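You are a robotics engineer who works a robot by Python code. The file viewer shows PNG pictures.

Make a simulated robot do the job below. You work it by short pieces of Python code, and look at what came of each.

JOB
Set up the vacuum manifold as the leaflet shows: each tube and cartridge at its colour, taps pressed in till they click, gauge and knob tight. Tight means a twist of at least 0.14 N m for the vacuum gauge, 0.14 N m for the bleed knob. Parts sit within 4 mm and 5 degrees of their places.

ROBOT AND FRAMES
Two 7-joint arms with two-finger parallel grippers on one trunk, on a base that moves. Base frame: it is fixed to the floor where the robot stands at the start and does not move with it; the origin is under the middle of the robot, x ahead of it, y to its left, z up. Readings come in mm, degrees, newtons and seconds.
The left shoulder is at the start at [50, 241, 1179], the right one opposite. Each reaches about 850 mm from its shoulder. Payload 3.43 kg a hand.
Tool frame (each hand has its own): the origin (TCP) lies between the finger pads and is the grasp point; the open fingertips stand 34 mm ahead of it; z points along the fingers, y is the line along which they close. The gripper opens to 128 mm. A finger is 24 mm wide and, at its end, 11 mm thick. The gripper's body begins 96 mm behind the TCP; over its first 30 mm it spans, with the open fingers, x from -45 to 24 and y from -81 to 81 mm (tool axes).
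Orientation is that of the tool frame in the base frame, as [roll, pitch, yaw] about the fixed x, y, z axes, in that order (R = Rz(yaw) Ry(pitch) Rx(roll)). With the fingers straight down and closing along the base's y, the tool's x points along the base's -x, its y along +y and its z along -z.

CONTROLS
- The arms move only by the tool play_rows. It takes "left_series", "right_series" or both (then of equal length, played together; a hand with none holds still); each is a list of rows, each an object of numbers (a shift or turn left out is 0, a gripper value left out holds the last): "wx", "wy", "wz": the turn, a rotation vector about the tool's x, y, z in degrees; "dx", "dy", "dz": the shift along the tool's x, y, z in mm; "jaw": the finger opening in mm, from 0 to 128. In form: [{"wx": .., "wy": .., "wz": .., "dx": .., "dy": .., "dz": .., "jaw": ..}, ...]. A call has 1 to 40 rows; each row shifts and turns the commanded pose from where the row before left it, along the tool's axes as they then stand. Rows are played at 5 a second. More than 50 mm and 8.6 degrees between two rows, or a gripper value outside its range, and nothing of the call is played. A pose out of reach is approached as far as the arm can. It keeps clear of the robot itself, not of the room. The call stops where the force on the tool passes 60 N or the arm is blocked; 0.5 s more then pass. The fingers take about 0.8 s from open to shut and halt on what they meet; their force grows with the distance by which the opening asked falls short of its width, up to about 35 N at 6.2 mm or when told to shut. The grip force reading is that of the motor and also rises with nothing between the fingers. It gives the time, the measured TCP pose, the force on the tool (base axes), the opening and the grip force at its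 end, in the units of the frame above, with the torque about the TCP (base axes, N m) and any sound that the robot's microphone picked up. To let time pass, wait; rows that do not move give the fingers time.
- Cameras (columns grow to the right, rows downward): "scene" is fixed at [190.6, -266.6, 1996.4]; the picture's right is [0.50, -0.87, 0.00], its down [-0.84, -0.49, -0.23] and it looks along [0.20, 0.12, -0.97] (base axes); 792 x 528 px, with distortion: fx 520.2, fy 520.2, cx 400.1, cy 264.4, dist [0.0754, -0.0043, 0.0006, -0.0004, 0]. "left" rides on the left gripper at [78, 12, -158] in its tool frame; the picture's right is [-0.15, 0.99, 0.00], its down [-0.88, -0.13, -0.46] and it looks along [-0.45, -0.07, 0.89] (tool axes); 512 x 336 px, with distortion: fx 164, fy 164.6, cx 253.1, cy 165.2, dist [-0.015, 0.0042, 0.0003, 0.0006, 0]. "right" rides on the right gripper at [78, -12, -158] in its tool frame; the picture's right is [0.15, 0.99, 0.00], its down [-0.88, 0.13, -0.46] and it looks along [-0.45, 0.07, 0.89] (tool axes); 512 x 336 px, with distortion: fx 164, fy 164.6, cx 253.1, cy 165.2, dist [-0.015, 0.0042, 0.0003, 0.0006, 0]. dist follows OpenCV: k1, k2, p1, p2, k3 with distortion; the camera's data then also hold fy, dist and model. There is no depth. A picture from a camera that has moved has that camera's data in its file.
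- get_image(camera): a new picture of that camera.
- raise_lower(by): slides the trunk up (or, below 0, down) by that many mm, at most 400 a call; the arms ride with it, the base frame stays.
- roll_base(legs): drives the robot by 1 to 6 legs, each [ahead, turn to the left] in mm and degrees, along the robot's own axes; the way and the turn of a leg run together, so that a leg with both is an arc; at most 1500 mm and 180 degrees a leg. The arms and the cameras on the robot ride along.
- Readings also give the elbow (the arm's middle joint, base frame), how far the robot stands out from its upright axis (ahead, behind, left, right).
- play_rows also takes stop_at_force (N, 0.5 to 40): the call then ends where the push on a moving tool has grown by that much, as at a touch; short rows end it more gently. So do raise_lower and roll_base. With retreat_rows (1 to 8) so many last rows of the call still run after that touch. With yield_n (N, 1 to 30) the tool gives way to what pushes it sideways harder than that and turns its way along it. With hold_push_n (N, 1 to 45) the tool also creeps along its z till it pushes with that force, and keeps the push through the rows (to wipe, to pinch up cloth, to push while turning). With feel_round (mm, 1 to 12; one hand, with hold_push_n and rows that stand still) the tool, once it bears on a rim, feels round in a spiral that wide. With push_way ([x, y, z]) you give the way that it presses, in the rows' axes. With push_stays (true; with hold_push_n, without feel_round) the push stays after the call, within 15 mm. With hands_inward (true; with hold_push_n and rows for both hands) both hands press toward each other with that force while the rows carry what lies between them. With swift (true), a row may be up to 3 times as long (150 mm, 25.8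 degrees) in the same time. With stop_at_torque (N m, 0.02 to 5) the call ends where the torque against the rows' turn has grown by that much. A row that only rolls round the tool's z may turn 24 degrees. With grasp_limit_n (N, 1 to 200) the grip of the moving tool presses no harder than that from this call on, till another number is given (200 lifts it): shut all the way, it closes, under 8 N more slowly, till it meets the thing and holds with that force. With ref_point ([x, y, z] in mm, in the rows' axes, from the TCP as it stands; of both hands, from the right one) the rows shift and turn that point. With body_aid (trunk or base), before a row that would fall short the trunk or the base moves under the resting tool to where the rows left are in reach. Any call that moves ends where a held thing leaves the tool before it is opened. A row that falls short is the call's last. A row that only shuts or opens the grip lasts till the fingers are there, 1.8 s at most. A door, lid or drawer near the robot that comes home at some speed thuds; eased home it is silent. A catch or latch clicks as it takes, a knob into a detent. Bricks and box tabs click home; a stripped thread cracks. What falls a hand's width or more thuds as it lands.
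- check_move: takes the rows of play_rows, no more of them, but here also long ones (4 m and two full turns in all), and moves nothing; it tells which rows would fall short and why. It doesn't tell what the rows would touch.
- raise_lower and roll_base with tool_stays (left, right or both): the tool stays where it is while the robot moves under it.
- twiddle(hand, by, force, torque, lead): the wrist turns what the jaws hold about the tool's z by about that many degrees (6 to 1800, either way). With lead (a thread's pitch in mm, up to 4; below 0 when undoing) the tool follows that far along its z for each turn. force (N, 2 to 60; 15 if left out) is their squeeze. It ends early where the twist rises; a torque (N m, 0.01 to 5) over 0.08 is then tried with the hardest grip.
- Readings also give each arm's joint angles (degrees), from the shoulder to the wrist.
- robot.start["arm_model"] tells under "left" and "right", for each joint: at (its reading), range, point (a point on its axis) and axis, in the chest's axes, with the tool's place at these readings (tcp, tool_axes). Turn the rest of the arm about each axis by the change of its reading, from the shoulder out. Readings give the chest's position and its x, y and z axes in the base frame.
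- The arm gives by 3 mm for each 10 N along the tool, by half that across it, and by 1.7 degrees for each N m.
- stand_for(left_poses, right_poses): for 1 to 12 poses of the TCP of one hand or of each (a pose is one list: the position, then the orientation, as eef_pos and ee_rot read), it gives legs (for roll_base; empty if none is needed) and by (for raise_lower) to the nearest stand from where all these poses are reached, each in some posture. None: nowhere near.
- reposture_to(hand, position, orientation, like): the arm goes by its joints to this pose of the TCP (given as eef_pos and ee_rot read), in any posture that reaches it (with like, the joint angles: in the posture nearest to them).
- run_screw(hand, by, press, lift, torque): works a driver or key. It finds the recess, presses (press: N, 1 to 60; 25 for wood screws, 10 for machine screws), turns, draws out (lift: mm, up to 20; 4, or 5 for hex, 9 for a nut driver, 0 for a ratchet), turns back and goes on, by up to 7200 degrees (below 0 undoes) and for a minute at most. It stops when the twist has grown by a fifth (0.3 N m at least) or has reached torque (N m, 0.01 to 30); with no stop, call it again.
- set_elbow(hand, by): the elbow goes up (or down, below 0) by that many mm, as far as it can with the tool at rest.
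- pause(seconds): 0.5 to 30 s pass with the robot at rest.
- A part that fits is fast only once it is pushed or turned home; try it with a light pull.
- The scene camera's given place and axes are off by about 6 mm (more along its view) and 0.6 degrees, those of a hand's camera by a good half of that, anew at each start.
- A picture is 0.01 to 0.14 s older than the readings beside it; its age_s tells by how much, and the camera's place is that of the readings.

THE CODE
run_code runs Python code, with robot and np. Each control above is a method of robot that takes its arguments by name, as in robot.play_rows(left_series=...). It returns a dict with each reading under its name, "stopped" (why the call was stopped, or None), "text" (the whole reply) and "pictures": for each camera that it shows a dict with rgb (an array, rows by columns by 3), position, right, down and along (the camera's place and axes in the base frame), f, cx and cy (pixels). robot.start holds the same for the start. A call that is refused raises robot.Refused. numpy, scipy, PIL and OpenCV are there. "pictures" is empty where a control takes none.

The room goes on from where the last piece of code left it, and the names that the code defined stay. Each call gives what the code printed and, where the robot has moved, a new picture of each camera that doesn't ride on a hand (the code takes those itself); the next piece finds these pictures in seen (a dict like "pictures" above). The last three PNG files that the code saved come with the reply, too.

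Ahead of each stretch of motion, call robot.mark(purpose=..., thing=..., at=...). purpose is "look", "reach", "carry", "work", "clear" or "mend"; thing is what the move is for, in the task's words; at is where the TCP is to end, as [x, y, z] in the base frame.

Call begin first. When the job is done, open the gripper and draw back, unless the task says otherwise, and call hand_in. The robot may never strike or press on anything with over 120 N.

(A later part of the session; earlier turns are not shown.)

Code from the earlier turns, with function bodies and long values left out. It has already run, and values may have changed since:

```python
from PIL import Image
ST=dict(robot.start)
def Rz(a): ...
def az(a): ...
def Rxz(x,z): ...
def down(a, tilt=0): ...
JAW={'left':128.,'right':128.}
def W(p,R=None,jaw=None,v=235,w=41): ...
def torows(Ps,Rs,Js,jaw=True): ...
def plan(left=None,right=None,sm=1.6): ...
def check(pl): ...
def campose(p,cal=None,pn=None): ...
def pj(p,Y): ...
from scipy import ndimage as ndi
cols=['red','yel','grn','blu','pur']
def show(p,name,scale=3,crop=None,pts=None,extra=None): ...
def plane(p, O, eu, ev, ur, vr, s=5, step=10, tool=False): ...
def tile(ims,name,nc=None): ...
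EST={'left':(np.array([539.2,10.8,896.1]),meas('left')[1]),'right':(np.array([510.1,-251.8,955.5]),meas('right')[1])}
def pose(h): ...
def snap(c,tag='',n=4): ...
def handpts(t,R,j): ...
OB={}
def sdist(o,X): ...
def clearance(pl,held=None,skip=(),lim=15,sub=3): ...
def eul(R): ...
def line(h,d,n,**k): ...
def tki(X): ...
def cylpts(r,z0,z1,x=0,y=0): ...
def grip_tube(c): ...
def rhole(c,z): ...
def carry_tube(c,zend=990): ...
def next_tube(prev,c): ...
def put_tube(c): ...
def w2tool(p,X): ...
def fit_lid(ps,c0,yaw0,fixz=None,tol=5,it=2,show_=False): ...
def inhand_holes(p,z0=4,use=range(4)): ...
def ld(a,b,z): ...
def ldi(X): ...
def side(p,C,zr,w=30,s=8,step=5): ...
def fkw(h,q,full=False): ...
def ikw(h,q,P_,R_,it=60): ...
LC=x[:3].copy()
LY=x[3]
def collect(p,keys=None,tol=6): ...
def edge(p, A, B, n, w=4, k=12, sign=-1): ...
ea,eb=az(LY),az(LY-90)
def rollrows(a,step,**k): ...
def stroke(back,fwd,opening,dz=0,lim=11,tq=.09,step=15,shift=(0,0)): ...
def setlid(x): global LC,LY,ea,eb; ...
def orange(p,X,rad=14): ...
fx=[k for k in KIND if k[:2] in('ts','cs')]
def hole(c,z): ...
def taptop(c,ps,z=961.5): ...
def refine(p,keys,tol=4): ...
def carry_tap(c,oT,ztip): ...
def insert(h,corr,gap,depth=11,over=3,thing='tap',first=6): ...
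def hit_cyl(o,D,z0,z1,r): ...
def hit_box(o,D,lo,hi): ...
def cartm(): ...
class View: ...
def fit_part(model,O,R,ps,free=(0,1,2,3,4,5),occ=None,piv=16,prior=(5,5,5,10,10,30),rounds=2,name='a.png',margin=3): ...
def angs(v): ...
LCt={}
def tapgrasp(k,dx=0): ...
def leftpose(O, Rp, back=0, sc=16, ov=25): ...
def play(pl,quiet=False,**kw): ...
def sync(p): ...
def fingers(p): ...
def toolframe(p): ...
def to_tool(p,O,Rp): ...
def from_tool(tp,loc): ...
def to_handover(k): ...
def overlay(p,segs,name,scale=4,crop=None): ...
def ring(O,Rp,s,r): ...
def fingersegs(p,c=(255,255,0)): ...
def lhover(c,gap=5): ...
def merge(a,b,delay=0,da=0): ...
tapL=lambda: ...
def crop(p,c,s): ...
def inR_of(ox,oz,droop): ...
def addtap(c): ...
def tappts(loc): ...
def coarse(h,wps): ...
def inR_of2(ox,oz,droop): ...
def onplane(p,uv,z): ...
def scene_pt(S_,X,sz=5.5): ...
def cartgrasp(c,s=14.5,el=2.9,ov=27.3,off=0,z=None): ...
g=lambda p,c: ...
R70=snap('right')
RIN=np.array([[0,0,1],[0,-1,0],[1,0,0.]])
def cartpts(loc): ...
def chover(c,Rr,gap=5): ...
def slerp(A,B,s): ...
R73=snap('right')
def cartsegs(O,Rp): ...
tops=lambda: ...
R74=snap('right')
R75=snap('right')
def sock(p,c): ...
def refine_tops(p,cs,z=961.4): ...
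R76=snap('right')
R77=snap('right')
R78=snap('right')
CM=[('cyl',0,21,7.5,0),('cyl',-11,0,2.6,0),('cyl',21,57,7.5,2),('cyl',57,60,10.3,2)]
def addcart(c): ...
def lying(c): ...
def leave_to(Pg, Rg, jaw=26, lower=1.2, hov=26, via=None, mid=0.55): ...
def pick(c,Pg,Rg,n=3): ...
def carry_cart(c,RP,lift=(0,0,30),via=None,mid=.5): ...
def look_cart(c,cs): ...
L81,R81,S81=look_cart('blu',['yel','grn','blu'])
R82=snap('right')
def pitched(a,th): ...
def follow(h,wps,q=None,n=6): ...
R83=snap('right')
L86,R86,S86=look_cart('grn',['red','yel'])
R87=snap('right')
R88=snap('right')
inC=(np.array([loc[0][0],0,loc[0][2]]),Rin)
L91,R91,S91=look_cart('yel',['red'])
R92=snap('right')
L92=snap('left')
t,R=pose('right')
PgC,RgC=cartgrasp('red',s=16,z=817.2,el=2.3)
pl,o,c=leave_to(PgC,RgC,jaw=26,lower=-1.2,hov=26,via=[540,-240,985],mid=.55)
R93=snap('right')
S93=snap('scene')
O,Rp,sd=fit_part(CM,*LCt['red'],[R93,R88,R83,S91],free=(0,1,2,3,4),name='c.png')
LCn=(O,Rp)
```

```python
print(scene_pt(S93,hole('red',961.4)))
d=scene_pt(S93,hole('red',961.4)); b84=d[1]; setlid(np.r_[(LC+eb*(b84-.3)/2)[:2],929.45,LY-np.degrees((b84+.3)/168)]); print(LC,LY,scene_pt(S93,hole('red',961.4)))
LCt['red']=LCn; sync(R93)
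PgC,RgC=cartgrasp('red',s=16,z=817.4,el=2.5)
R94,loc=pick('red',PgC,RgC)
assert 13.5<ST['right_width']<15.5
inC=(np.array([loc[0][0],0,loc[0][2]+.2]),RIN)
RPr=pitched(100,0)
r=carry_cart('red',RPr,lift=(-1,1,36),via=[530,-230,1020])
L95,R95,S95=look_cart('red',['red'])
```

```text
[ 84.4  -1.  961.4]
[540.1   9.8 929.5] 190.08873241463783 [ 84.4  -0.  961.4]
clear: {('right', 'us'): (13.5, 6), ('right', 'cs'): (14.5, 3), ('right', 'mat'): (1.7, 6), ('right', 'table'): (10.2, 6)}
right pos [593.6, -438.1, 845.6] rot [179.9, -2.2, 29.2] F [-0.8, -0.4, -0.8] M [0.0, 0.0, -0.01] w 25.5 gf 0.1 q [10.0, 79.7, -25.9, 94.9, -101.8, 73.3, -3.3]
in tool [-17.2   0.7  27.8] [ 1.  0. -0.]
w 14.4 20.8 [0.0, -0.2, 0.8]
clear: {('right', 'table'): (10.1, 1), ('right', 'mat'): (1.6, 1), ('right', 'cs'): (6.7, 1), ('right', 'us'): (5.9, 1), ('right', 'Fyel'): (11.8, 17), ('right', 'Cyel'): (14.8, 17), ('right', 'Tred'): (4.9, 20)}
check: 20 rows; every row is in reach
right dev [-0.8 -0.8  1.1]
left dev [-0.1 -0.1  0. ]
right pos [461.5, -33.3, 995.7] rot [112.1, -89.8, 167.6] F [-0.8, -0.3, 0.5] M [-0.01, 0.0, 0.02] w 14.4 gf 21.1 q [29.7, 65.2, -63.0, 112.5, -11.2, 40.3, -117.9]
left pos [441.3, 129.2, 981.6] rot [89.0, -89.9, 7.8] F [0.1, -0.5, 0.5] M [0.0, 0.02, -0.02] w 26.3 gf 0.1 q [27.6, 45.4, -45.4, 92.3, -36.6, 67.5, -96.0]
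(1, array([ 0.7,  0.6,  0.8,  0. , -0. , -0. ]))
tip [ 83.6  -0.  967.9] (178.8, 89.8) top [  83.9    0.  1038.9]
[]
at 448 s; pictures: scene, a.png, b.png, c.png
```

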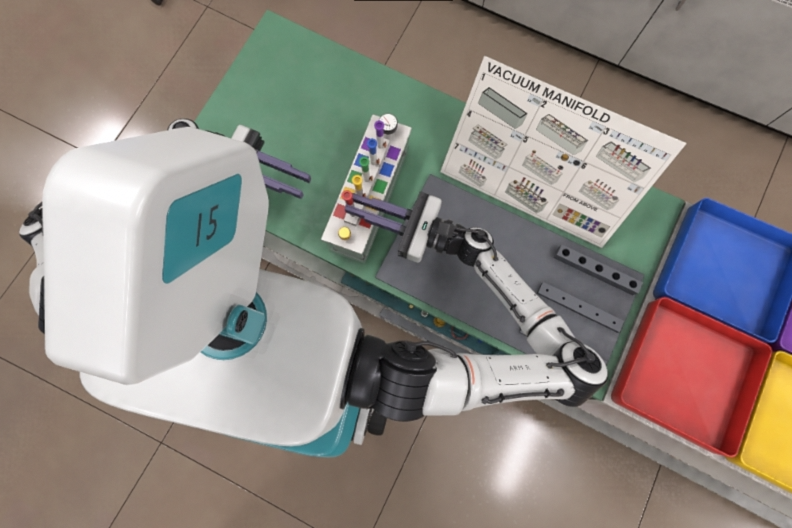

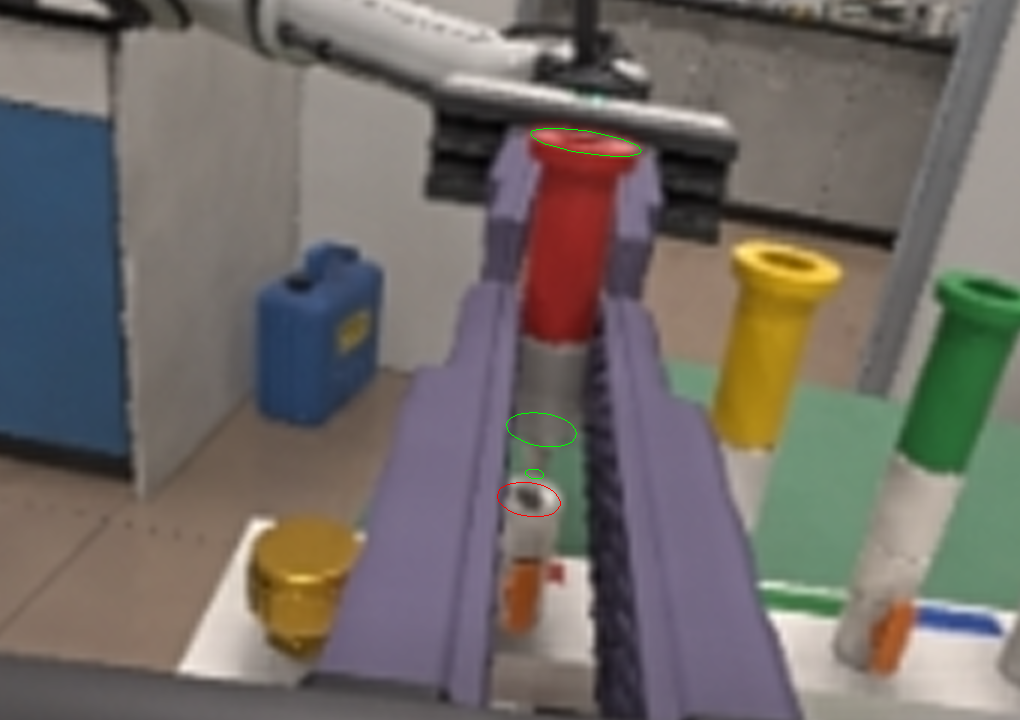

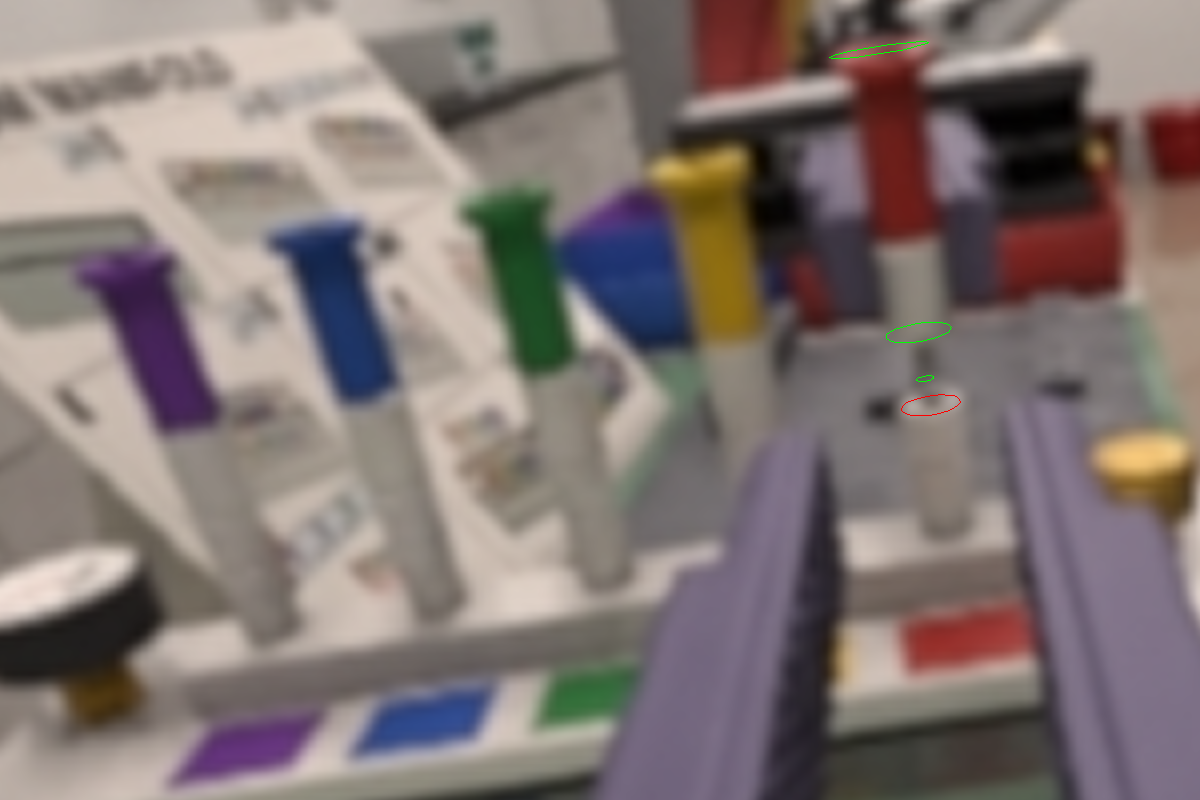

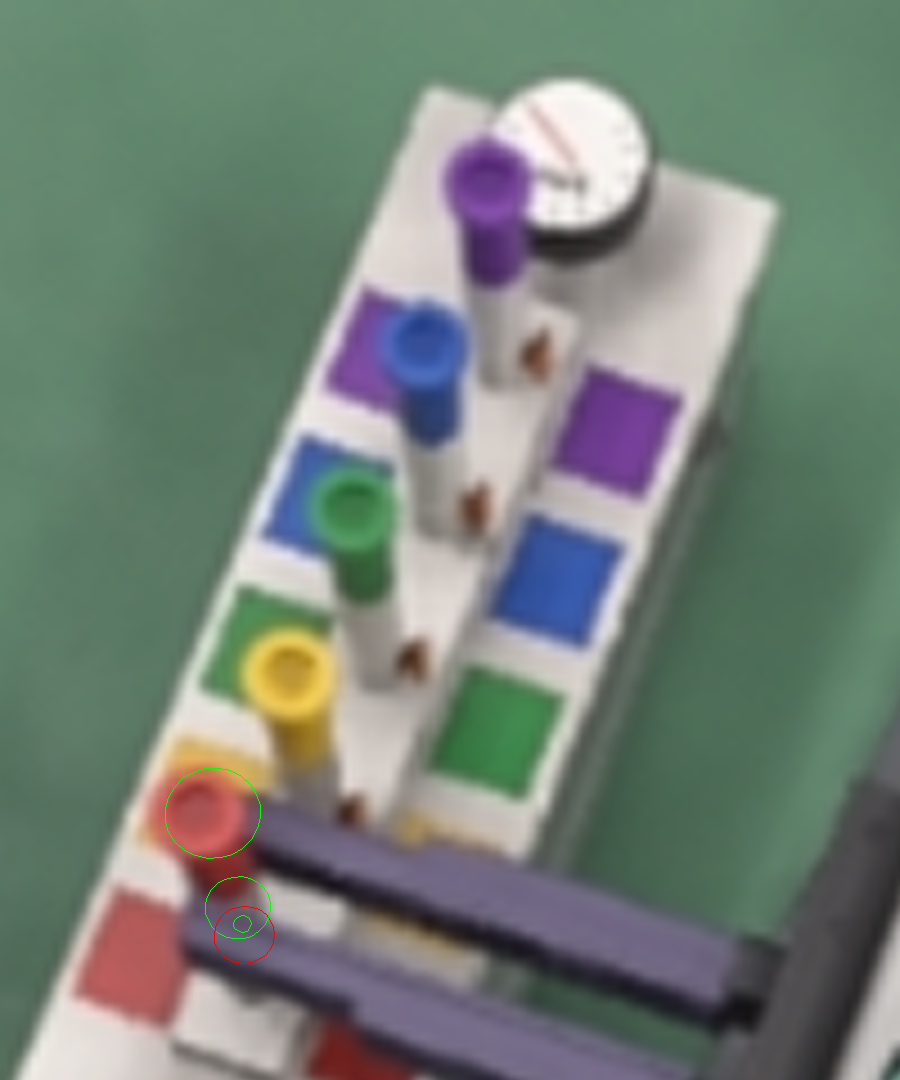

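```python
O,Rp=from_tool(toolframe(R95),inC)
O2,Rp2,sd=fit_part(CM,O,Rp,[R95,L95,S95],free=(0,1,2,3,4),occ=fingers(R95),name='a.png')
print('tip',ldi(O2-11*Rp2[:,2]),'top',ldi(O2+60*Rp2[:,2]),angs(Rp2[:,2]),sd, to_tool(R95,O2,Rp2)[0])
Image.fromarray(np.concatenate([crop(p,(225,105,285,195),8) for p in (R73,R81,R95)],1)).save('b.png')
ims=[np.array(plane(S95,hole(k,z),-eb,-ea,(-20,20),(-20,20),9,5)) for k,z in(('red',1038.9),('yel',1022),('grn',1022))]; Image.fromarray(np.concatenate(ims,1)).save('c.png')
```

```text
tip [ 83.8   2.9 967.7] top [  84.2    2.6 1038.7] (-133.0, 89.6) [0.1 0.1 0.  0.1 0.2] [-17.4  -0.2  30.8]
at 448 s; pictures: a.png, b.png, c.png
```

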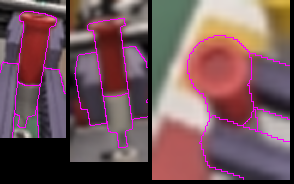

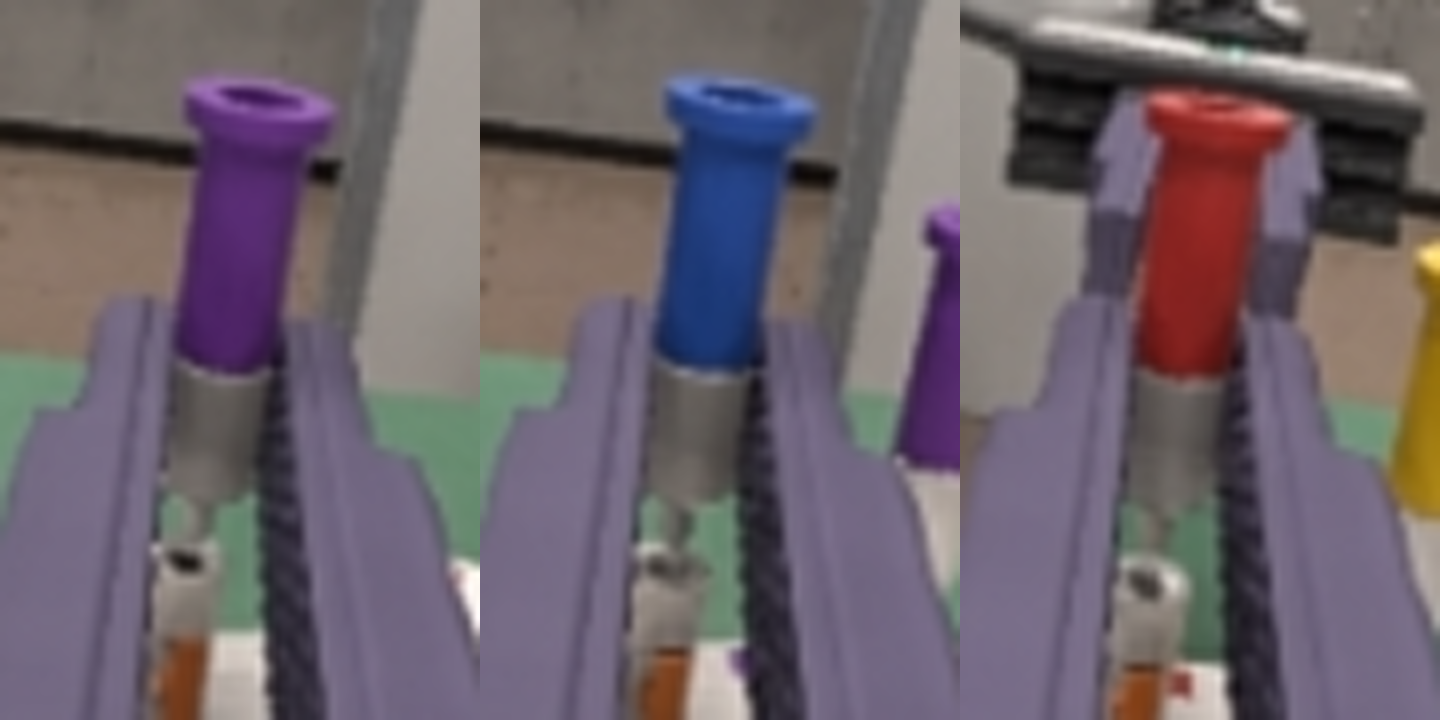

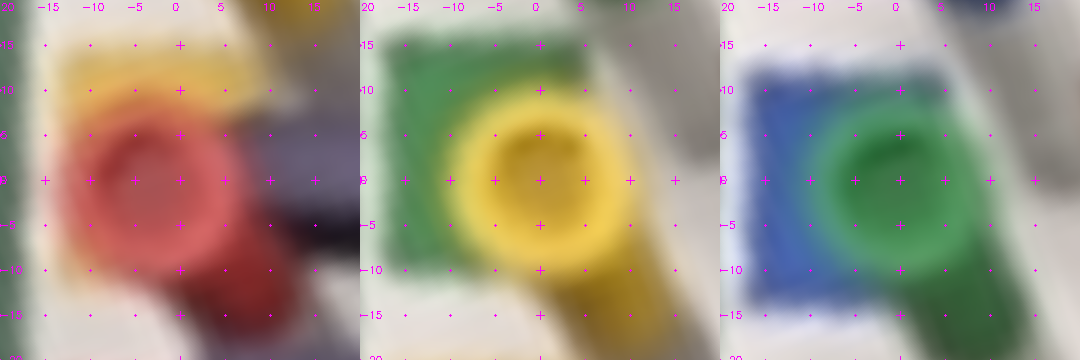

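```python
sync(R95); t,R=pose('right')
th=np.radians(2.8); ax=np.array([np.cos(th),0,np.sin(th)]); inC=(np.array([-17.3,0,28.4]),Rxz([-np.sin(th),0,np.cos(th)],ax))
tip=t+R@(inC[0]-11*ax); R2_=pitched(100,-2.8); print('axis after',(R2_@ax).round(3),'tip now',ldi(tip))
tip2=hole('red',961.4+3.2); t2=tip2-R2_@(inC[0]-11*ax)
robot.mark(purpose='carry',thing='red cartridge',at=(t2-[0,0,14]).tolist())
rows=torows([t,(t+t2)/2,t2],[R,slerp(R,R2_,.5),R2_],[0]*3,jaw=False)
keep=EST['right']; EST['right']=(t2,R2_); rows+=line('right',[0,0,-9],4); EST['right']=keep
r=play({'right_series':rows},stop_at_force=5)
if not r['stopped']:
    robot.mark(purpose='work',thing='red cartridge',at=(pose('right')[0]-[0,0,5]).tolist())
    r=play({'right_series':line('right',[0,0,-7.5],4)+[{},{}]})
R96=snap('right'); L96=snap('left'); S96=snap('scene')
O,Rp=from_tool(toolframe(R96),inC); print('bottom',ldi(O),angs(Rp[:,2]),pose('right')[0])
tile([side(L96,hole(k,0),(935,1030),18,9,5) for k in('grn','yel','red')]+[side(R96,hole('red',0),(935,1030),18,9,5)],'a.png',4)
ims=[np.array(plane(S96,hole(k,1022),-eb,-ea,(-20,20),(-20,20),7,5)) for k in cols]; Image.fromarray(np.concatenate(ims,1)).save('c.png')
```

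```text
axis after [ 0. -0.  1.] tip now [ 83.6  -0.1 967.8]
right dev [ 0.1 -0.1 -0.2]
right pos [462.6, -33.8, 982.3] rot [-0.8, -87.0, -79.1] F [-0.5, -0.2, -0.2] M [0.01, 0.01, -0.01] w 14.4 gf 21.2 q [28.2, 62.7, -64.0, 107.9, -7.7, 44.7, -123.4]
right dev [-0.3  0.3  3.2]
right pos [462.2, -33.4, 978.1] rot [2.7, -86.3, -82.3] F [0.8, -2.1, 8.7] M [0.17, 0.05, 0.0] w 14.4 gf 21.1 q [27.5, 61.8, -63.8, 106.7, -7.6, 45.6, -124.4]
  > left_mean force: [0.24, 0.0, -0.14]
  > right_mean force: [0.29, -1.64, 7.5]
bottom [ 84.7   0.3 962. ] (-91.7, 89.1) [462.5 -33.7 974.9]
at 451 s; pictures: scene, a.png, c.png
```

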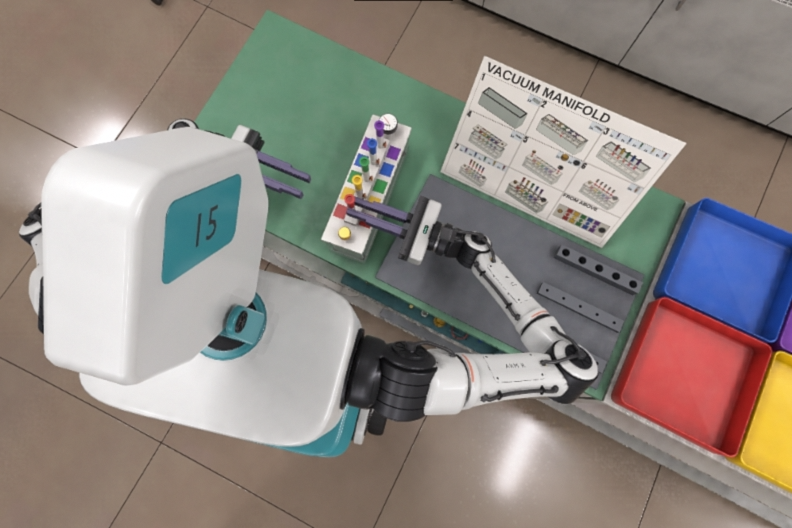

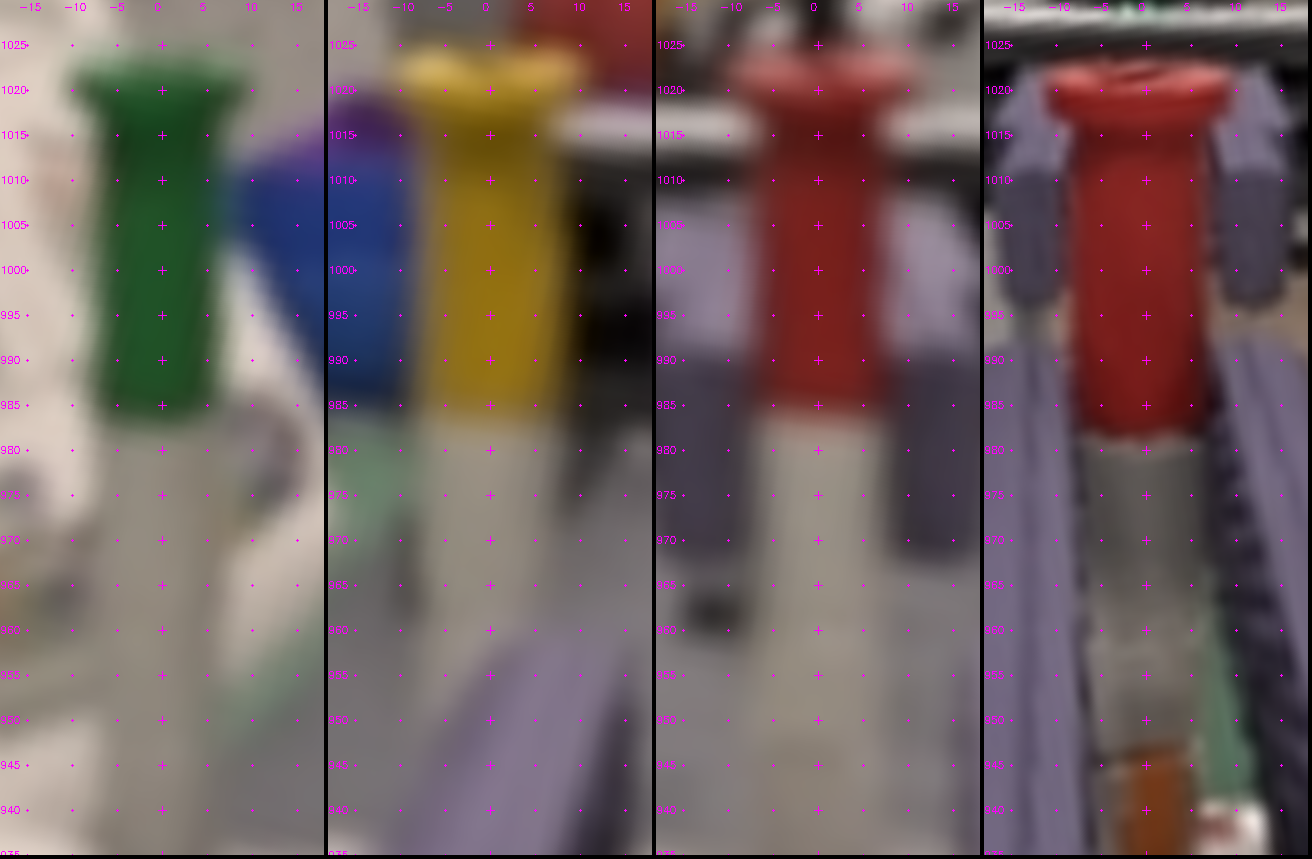

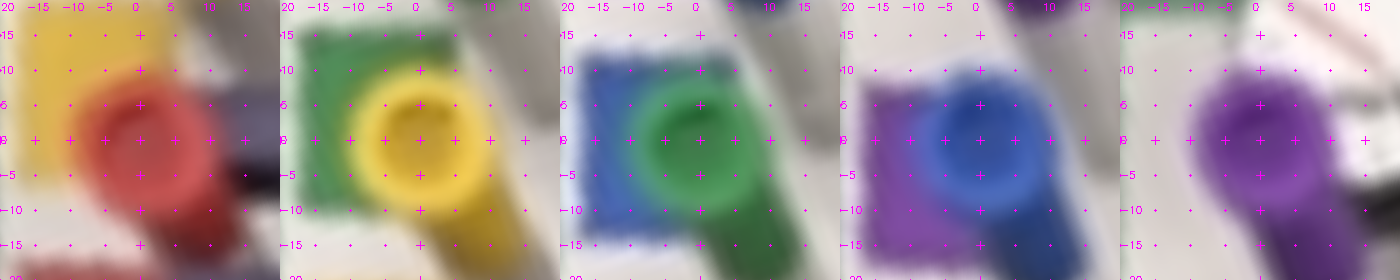

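```python
addcart('red')
t,R=pose('right'); keep=EST['right']; j=JAW['right']; head=line('right',[0,0,2],1)+[dict(jaw=25),{},{}]; EST['right']=(t+[0,0,2],R); JAW['right']=25
PE=np.array([565,-200,1020.]); RE=pitched(96,8)
pr=plan(right=[W(t-az(100)*50+[0,0,8],R,v=110),W(PE,RE,jaw=70,v=170)],sm=2)
tl_,Rl_=pose('left'); pll=plan(left=[W(tl_-Rl_[:,2]*75+[15,0,25],Rl_,jaw=70,v=80)],sm=2)
pl=merge(pr,pll); o=clearance(pl); c=check(pl)
EST['right']=keep; JAW['right']=j
assert 'every row' in c['text'] and min(v[0] for v in o.values())>4.5
pl['right_series']=head+pl['right_series']; pl['left_series']=[{}]*4+pl['left_series']
robot.mark(purpose='clear',thing='red cartridge',at=PE.tolist())
r=play(pl)
R97=snap('right'); L97=snap('left'); S97=snap('scene')
show(R97,'a.png',5,(130,100,380,250)); show(L97,'b.png',5,(130,90,380,250)); show(S97,'c.png',7,(305,100,430,270))
```

```text
clear: {('right', 'Tyel'): (12.4, 1), ('right', 'Tred'): (7.4, 1), ('right', 'Cyel'): (11.0, 1), ('right', 'Cred'): (5.0, 1)}
check: 9 rows; every row is in reach
right dev [0.2 0.7 0. ]
left dev [ 1.3  1.9 -0.6]
right pos [565.2, -199.3, 1020.0] rot [-179.9, -82.2, 96.1] F [-0.6, -0.3, 0.0] M [0.01, 0.01, -0.02] w 70.3 gf 0.1 q [33.2, 79.4, -55.7, 92.1, -9.9, 67.0, -110.0]
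left pos [448.7, 205.7, 1006.0] rot [-8.2, -89.7, 105.2] F [0.6, -0.7, 0.7] M [-0.01, -0.02, -0.01] w 70.5 gf 0.0 q [31.0, 49.2, -41.3, 84.1, -32.2, 78.7, -95.9]
at 454 s; pictures: scene, a.png, b.png, c.png
```

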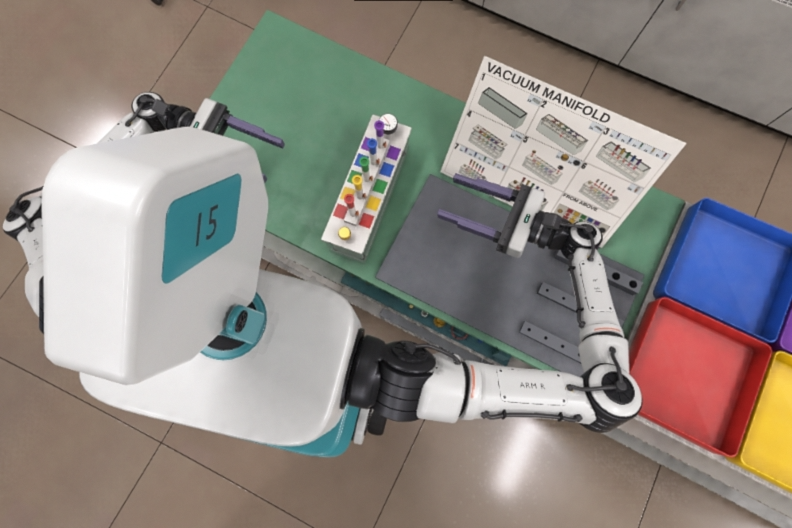

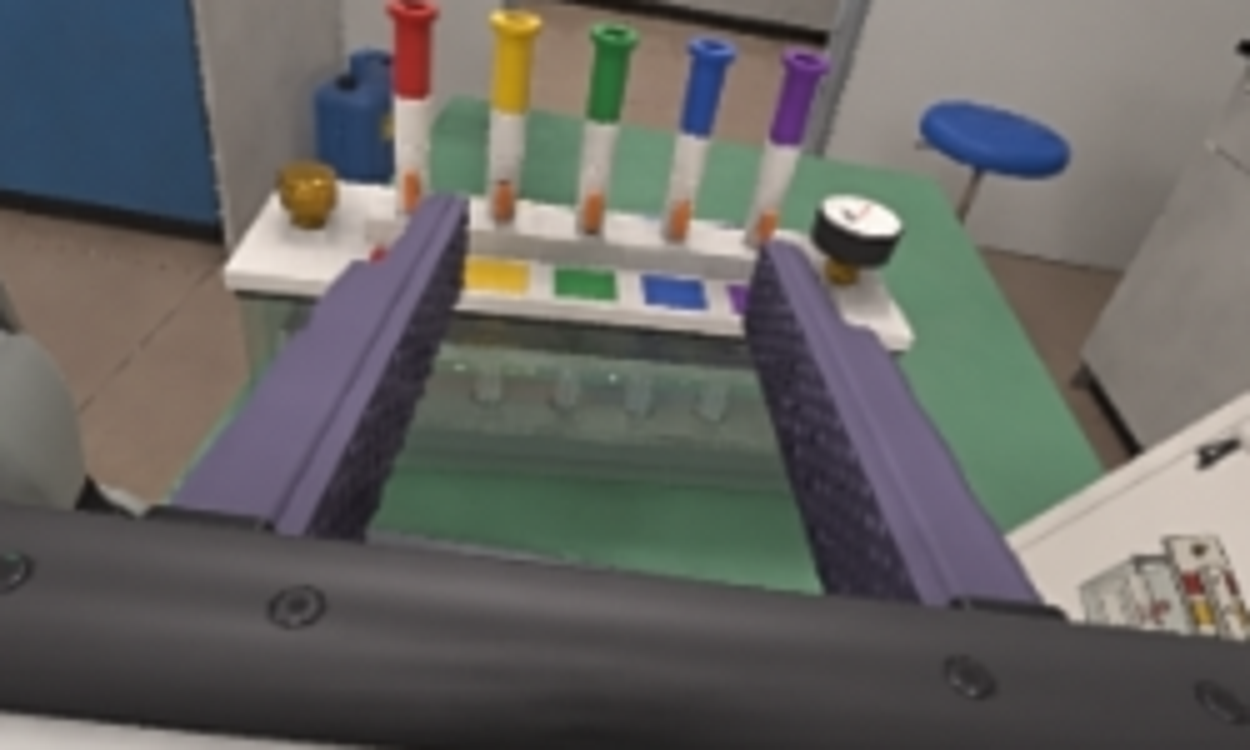

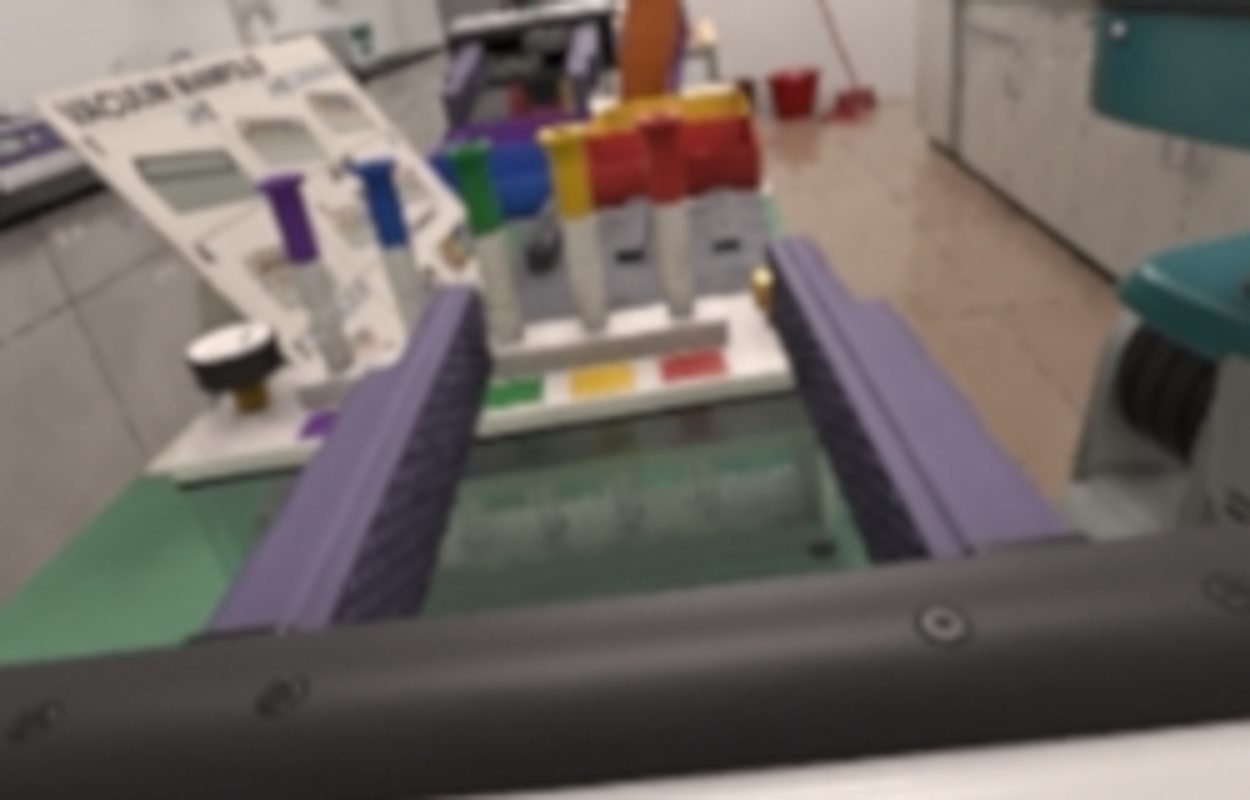

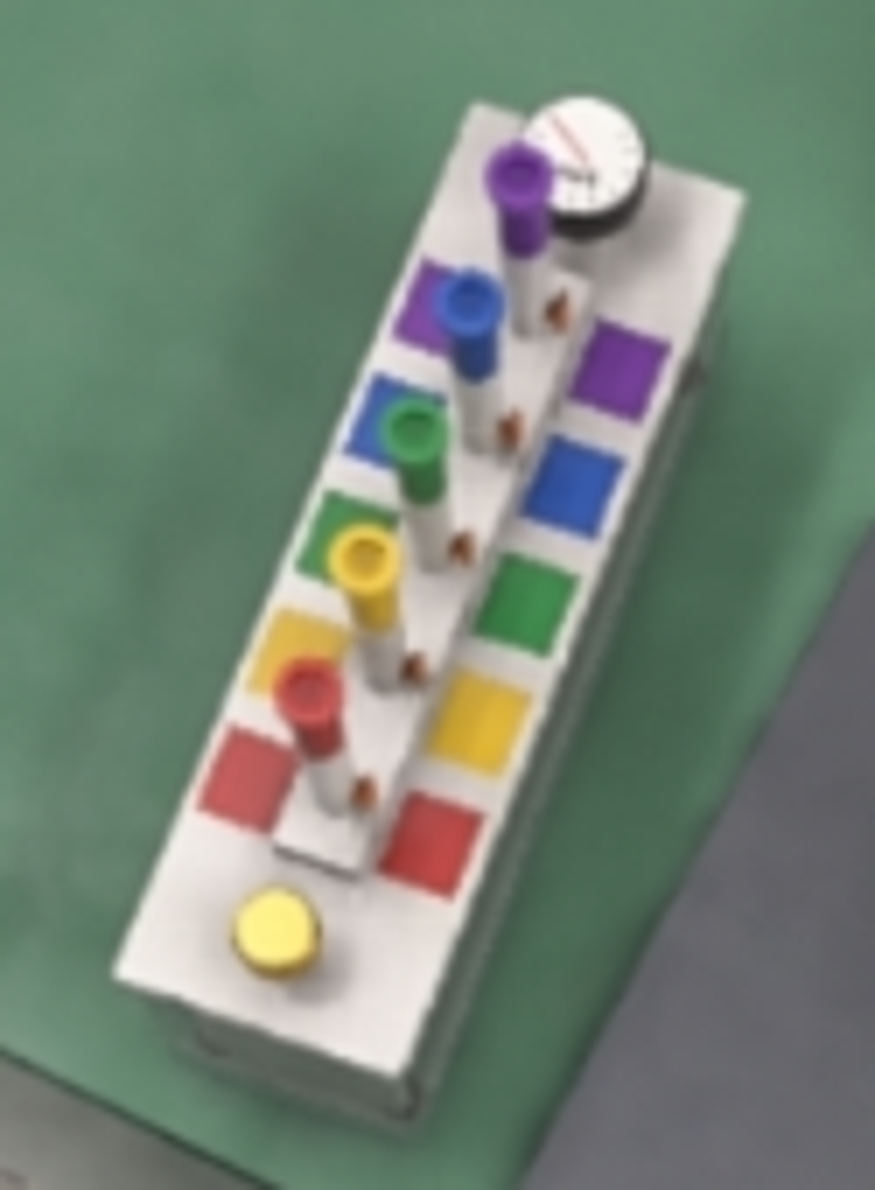

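```python
out=[]
for c in cols:
    O,Rp,sd=fit_part(CM[:1]+CM[2:],hole(c,961.8),np.eye(3),[R97,L97,S97],free=(0,1,2,3,4),name=None); out+=fit_part.pics
    print(c,'bottom',ldi(O).round(1),'top',ldi(O+60*Rp[:,2]).round(1),'lean',round(90-angs(Rp[:,2])[1],1))
ims=[]
for c,ps_ in (('red',[R95,R96,R97]),('yel',[R81,R82,R97]),('grn',[R73,R81,R97]),('blu',[R73,R74,R97]),('pur',[R73,R74,R97])):
    for p in ps_:
        o_,_=campose(p); d=hole(c,0)-o_; a_=np.degrees(np.arctan2(d[1],d[0]))
        print(c,p['id'],'ray az',round(a_,1),'expected offset at r=12.5: %.1f'%(12.5*np.sin(np.radians(LY-90-a_))))
    ims+= [side(p,hole(c,0),(918,966),13,8,5) for p in ps_]
tile([ims[3*i+j] for j in range(3) for i in range(5)],'a.png',5)
```

```text
red bottom [ 85.2  -2.1 964.4] top [  85.1   -0.5 1024.3] lean 1.6
yel bottom [ 43.7   2.7 963.1] top [  43.1   -1.  1022.9] lean 3.6
grn bottom [  1.7  -2.7 963.9] top [   1.1   -0.2 1023.8] lean 2.5
blu bottom [-42.6   1.2 963.3] top [ -40.8   -0.7 1023.2] lean 2.6
pur bottom [-84.7  -1.6 963.6] top [ -83.3   -0.6 1023.6] lean 1.6
red 190 ray az 96.5 expected offset at r=12.5: 0.8
red 192 ray az 97.0 expected offset at r=12.5: 0.7
red 195 ray az 108.4 expected offset at r=12.5: -1.8
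yel 164 ray az 111.7 expected offset at r=12.5: -2.5
yel 166 ray az 111.5 expected offset at r=12.5: -2.5
yel 195 ray az 101.7 expected offset at r=12.5: -0.4
grn 146 ray az 111.8 expected offset at r=12.5: -2.5
grn 164 ray az 98.1 expected offset at r=12.5: 0.4
grn 195 ray az 94.9 expected offset at r=12.5: 1.1
blu 146 ray az 98.6 expected offset at r=12.5: 0.3
blu 149 ray az 98.3 expected offset at r=12.5: 0.4
blu 195 ray az 88.3 expected offset at r=12.5: 2.6
pur 146 ray az 85.5 expected offset at r=12.5: 3.1
pur 149 ray az 85.2 expected offset at r=12.5: 3.2
pur 195 ray az 81.9 expected offset at r=12.5: 3.9
at 454 s; pictures: a.png
```

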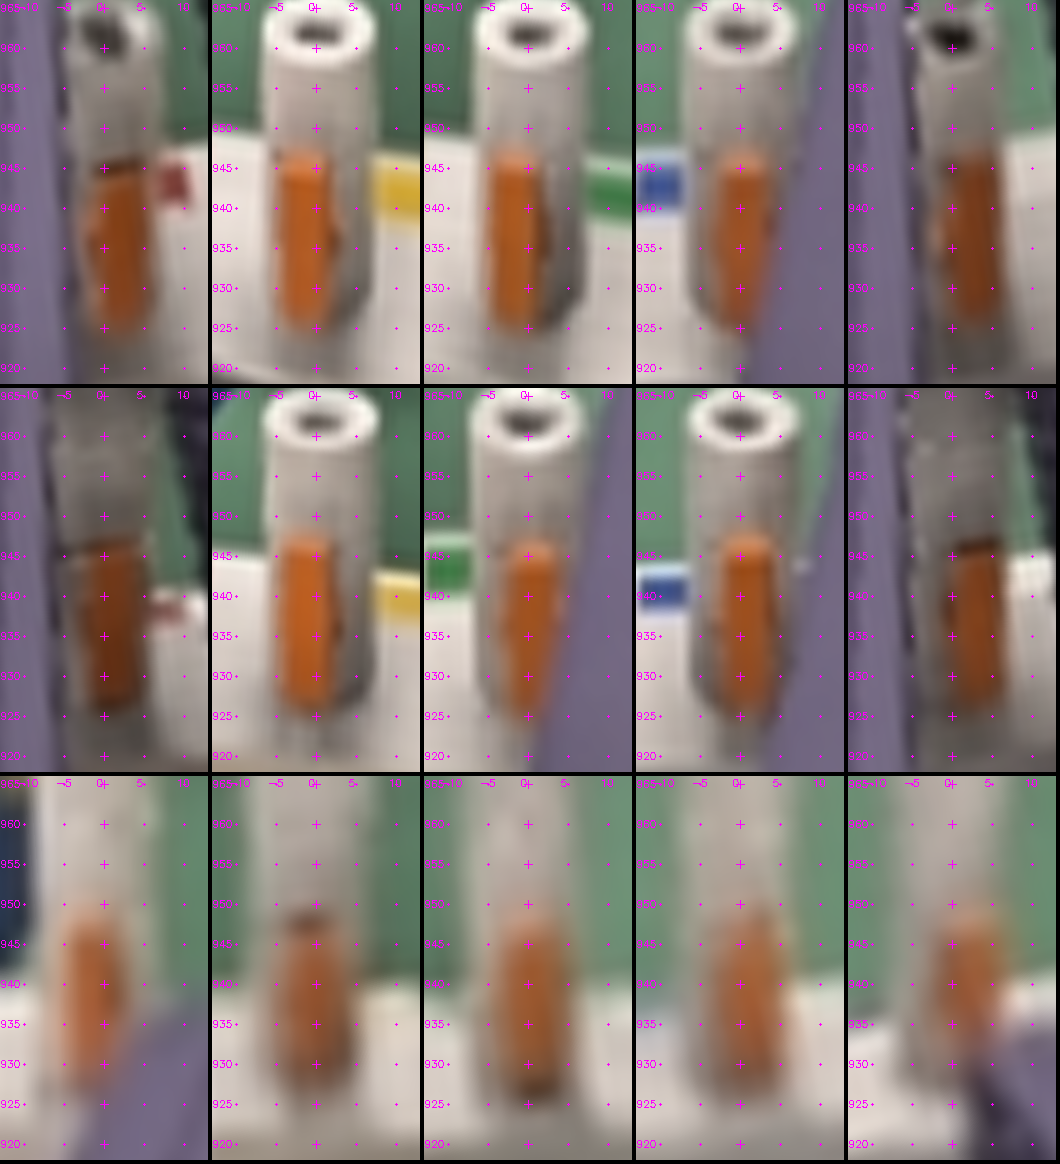

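```python
def handle_az(p,c):
    u=sock(p,c)
    if u is None: return None
    X=onplane(p,u,961.4)          # socket centre as this picture sees it
    if np.linalg.norm(X-hole(c,961.4))>4: return None
    o_,Rc_=campose(p); im=p['rgb'].astype(float); ch=im[...,0]-im[...,2]; G=(im[...,0]-im[...,1])
    f=az(LY+90); s_=az(LY+180)    # front, and to the right as seen from the front
    d=X-o_; tanv=(d@s_)/(-(d@f))
    res=[]
    for zs in (np.linspace(934.5,938,5),np.linspace(946,949.5,5)):
        w=np.linspace(-8,8,65); P=np.array([[np.r_[X[:2],z]+f*11.5+s_*x for x in w] for z in zs]).reshape(-1,3)
        uv=pj(p,(P-o_)@Rc_); v=ndi.map_coordinates(G/(im.sum(2)+30),[uv[:,1],uv[:,0]],order=1).reshape(len(zs),-1).mean(0)
        v=v-np.percentile(v,20); v=np.clip(v-.3*v.max(),0,.4*v.max()); res.append((v@w)/v.sum())
    return np.round(np.degrees(np.arcsin(np.array(res)/11.5)),1)
for c,ps_ in (('red',[R73,R81,R82,R86,R87,R91,R92,R95]),('yel',[R73,R74,R75,R76,R81,R82,R86,R91]),('grn',[R73,R74,R75,R76,R81,R82]),('blu',[R73,R74,R75,R76,R81]),('pur',[R73])):
    print(c,[(p['id'],None if (h_:=handle_az(p,c)) is None else h_.tolist()) for p in ps_])
tile([side(p,hole('red',0),(900,970),14,8,5) for p in (R81,R82,R86,R87,R91)],'a.png',5)
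```

```text
red [(146, [7.2, 13.4]), (164, [7.4, 10.4]), (166, [5.4, 9.0]), (173, [0.2, 7.4]), (175, [2.1, 8.1]), (182, [-1.6, 0.2]), (184, [5.3, 6.0]), (190, [6.7, 6.4])]
yel [(146, [5.8, 7.5]), (149, [6.4, -7.5]), (151, [5.7, 1.3]), (153, [7.4, -5.0]), (164, [4.4, 5.4]), (166, [5.5, 6.2]), (173, [0.7, 1.9]), (182, [8.6, 7.0])]
grn [(146, [3.7, 4.4]), (149, [4.0, 5.1]), (151, [4.6, 5.2]), (153, [4.3, 4.7]), (164, [-0.5, 2.0]), (166, [4.2, 3.6])]
blu [(146, [-1.4, 0.9]), (149, [3.5, 3.8]), (151, [3.6, 3.8]), (153, [1.5, 2.0]), (164, [-1.7, -4.7])]
pur [(146, [-0.2, -3.7])]
at 454 s; pictures: a.png
```

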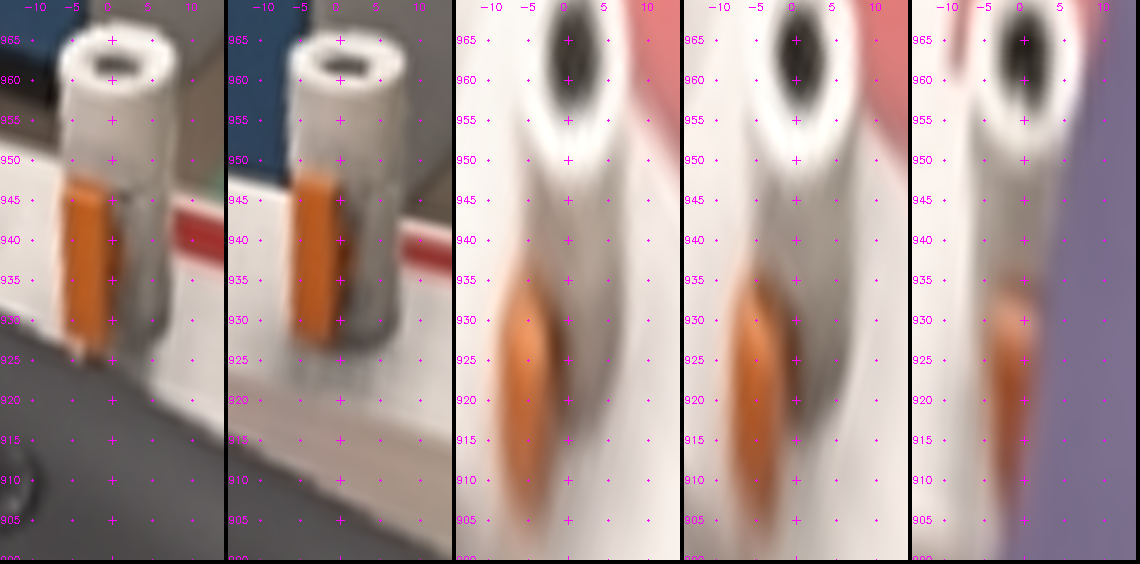

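```python
TAP2=[('cyl',0,32,7,0),('cyl',31,32.05,3.2,1),('box',(10,-2.9,2.8),(13,2.9,22.6),2),('box',(6,-3.6,9.2),(10,3.6,16.2),2)]
out=[]
for c,ps_ in (('red',[R81,R82,R86,R87]),('yel',[R73,R81,R82]),('grn',[R73,R74,R75,R76]),('blu',[R74,R75,R76])):
    res=[]
    for p in ps_:
        O,Rp,sd=fit_part(TAP2,hole(c,929.6),Rz(LY+90),[p],free=(0,1,5),occ=fingers(p),name=None,prior=(2,2,2,10,10,30)); out+=fit_part.pics
        res.append(round((angs(Rp[:,0])[0]-LY-90+180)%360-180,1))
    print(c,res)
tile(out,'a.png',7)
tile([side(p,hole('pur',0),(918,966),13,8,5) for p in (R73,R74,R75,R76,R77,R78)],'b.png',6)
for n_ in ('R2','R3','L3','R6','L6','R1','L1','R0','L0'):
    print(n_,globals()[n_].get('position'))
show(R93,'c.png',2)
```

```text
red [np.float64(6.9), np.float64(5.7), np.float64(5.3), np.float64(5.6)]
yel [np.float64(5.9), np.float64(3.4), np.float64(3.4)]
grn [np.float64(2.8), np.float64(2.9), np.float64(2.1), np.float64(2.8)]
blu [np.float64(0.9), np.float64(0.7), np.float64(-0.5)]
R2 [ 391.8 -313.5 1260. ]
R3 [ 493.6 -173.6 1114.6]
L3 [ 433.1  276.7 1142.5]
R6 [ 492.3 -178.2 1048.7]
L6 [ 483.1  244.3 1142.3]
R1 [ 295.4 -394.5 1258.1]
L1 [ 379.9  -93.6 1324.3]
R0 [ 218.5 -336.1 1259.7]
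L0 [ 292.9  -31.1 1325.5]
at 454 s; pictures: a.png, b.png, c.png
```

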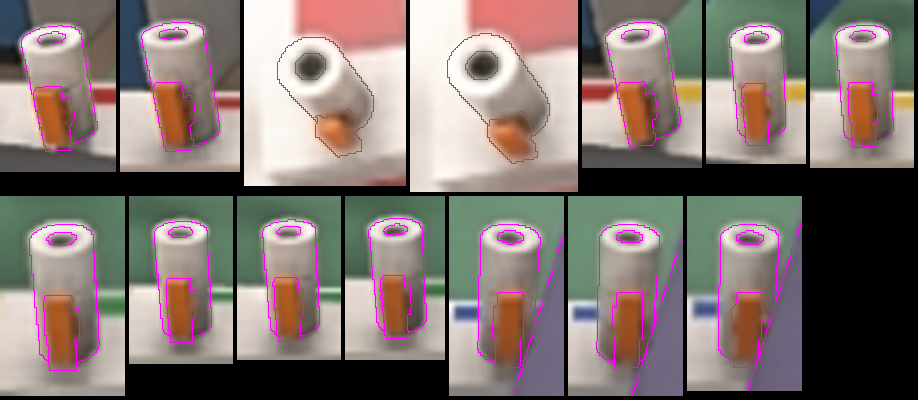

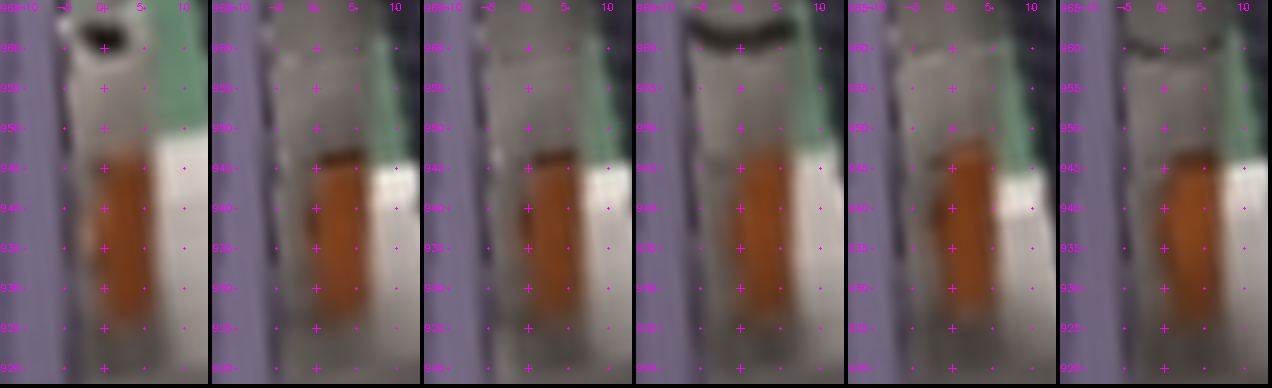

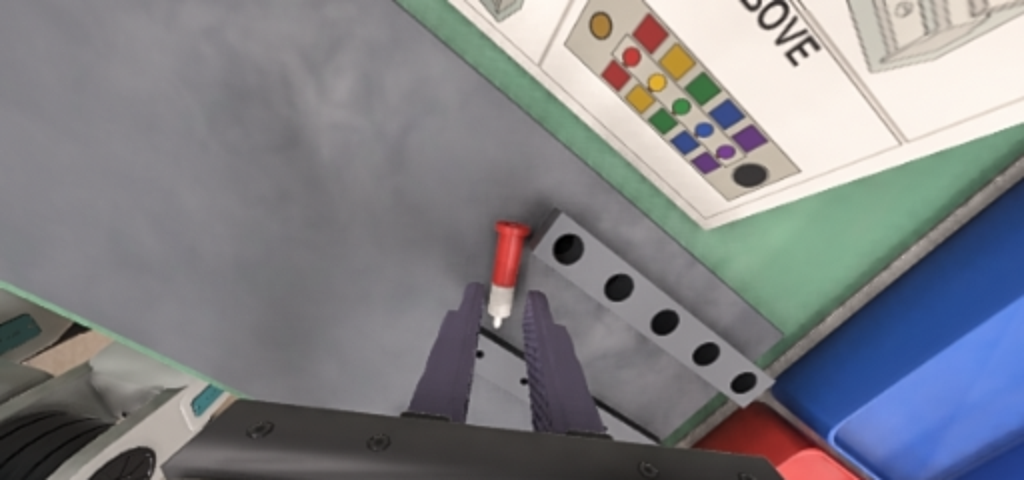

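```python
RL0=pitched(281,0); Pt=hole('red',929.45+16.8)-25*RL0[:,2]
pl=plan(left=[W(Pt-RL0[:,2]*62+[0,0,6],RL0,jaw=26,v=110),W(Pt,RL0,v=60)],sm=1.6)
o=clearance(pl); c=check(pl)
assert 'every row' in c['text'] and min(v[0] for v in o.values())>3.5
robot.mark(purpose='mend',thing='red tap',at=Pt.tolist())
pl['right_series']=[{}]*len(pl['left_series'])
r=play(pl)
L98=snap('left'); R98=snap('right'); S98=snap('scene')
t,A=toolframe(L98); print(A.T@(hole('red',929.45)-t))
sg=[(ring(hole(k,929.45),np.eye(3),s_,7),(255,0,0)) for k in cols[:3] for s_ in (0,)]+[(ring(hole(k,1022),np.eye(3),0,10.3),(0,255,0)) for k in cols[:3]]
overlay(L98,sg,'a.png',6,(150,70,320,210))
```

```text
clear: {('left', 'ridge'): (4.8, 13), ('left', 'knob'): (10.4, 12), ('left', 'Tred'): (5.8, 13), ('left', 'Cred'): (6.1, 12), ('left', 'Cyel'): (10.8, 12), ('left', 'Tyel'): (10.8, 12)}
check: 13 rows; every row is in reach
left dev [-1.3 -1.3  0.1]
right dev [-0.8  1.8 -0.1]
left pos [451.3, 18.3, 946.3] rot [44.2, -89.9, 56.8] F [0.1, -0.7, -0.6] M [-0.01, -0.02, 0.0] w 26.5 gf 0.1 q [24.8, 34.3, -52.7, 95.6, -45.8, 50.1, -95.9]
right pos [564.4, -197.8, 1019.7] rot [179.8, -82.3, 96.3] F [0.5, 0.2, 0.7] M [0.02, -0.02, 0.01] w 70.3 gf 0.1 q [33.1, 79.4, -55.7, 92.2, -9.9, 66.8, -110.1]
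[-16.5  -0.6  24.5]
at 457 s; pictures: scene, a.png
```

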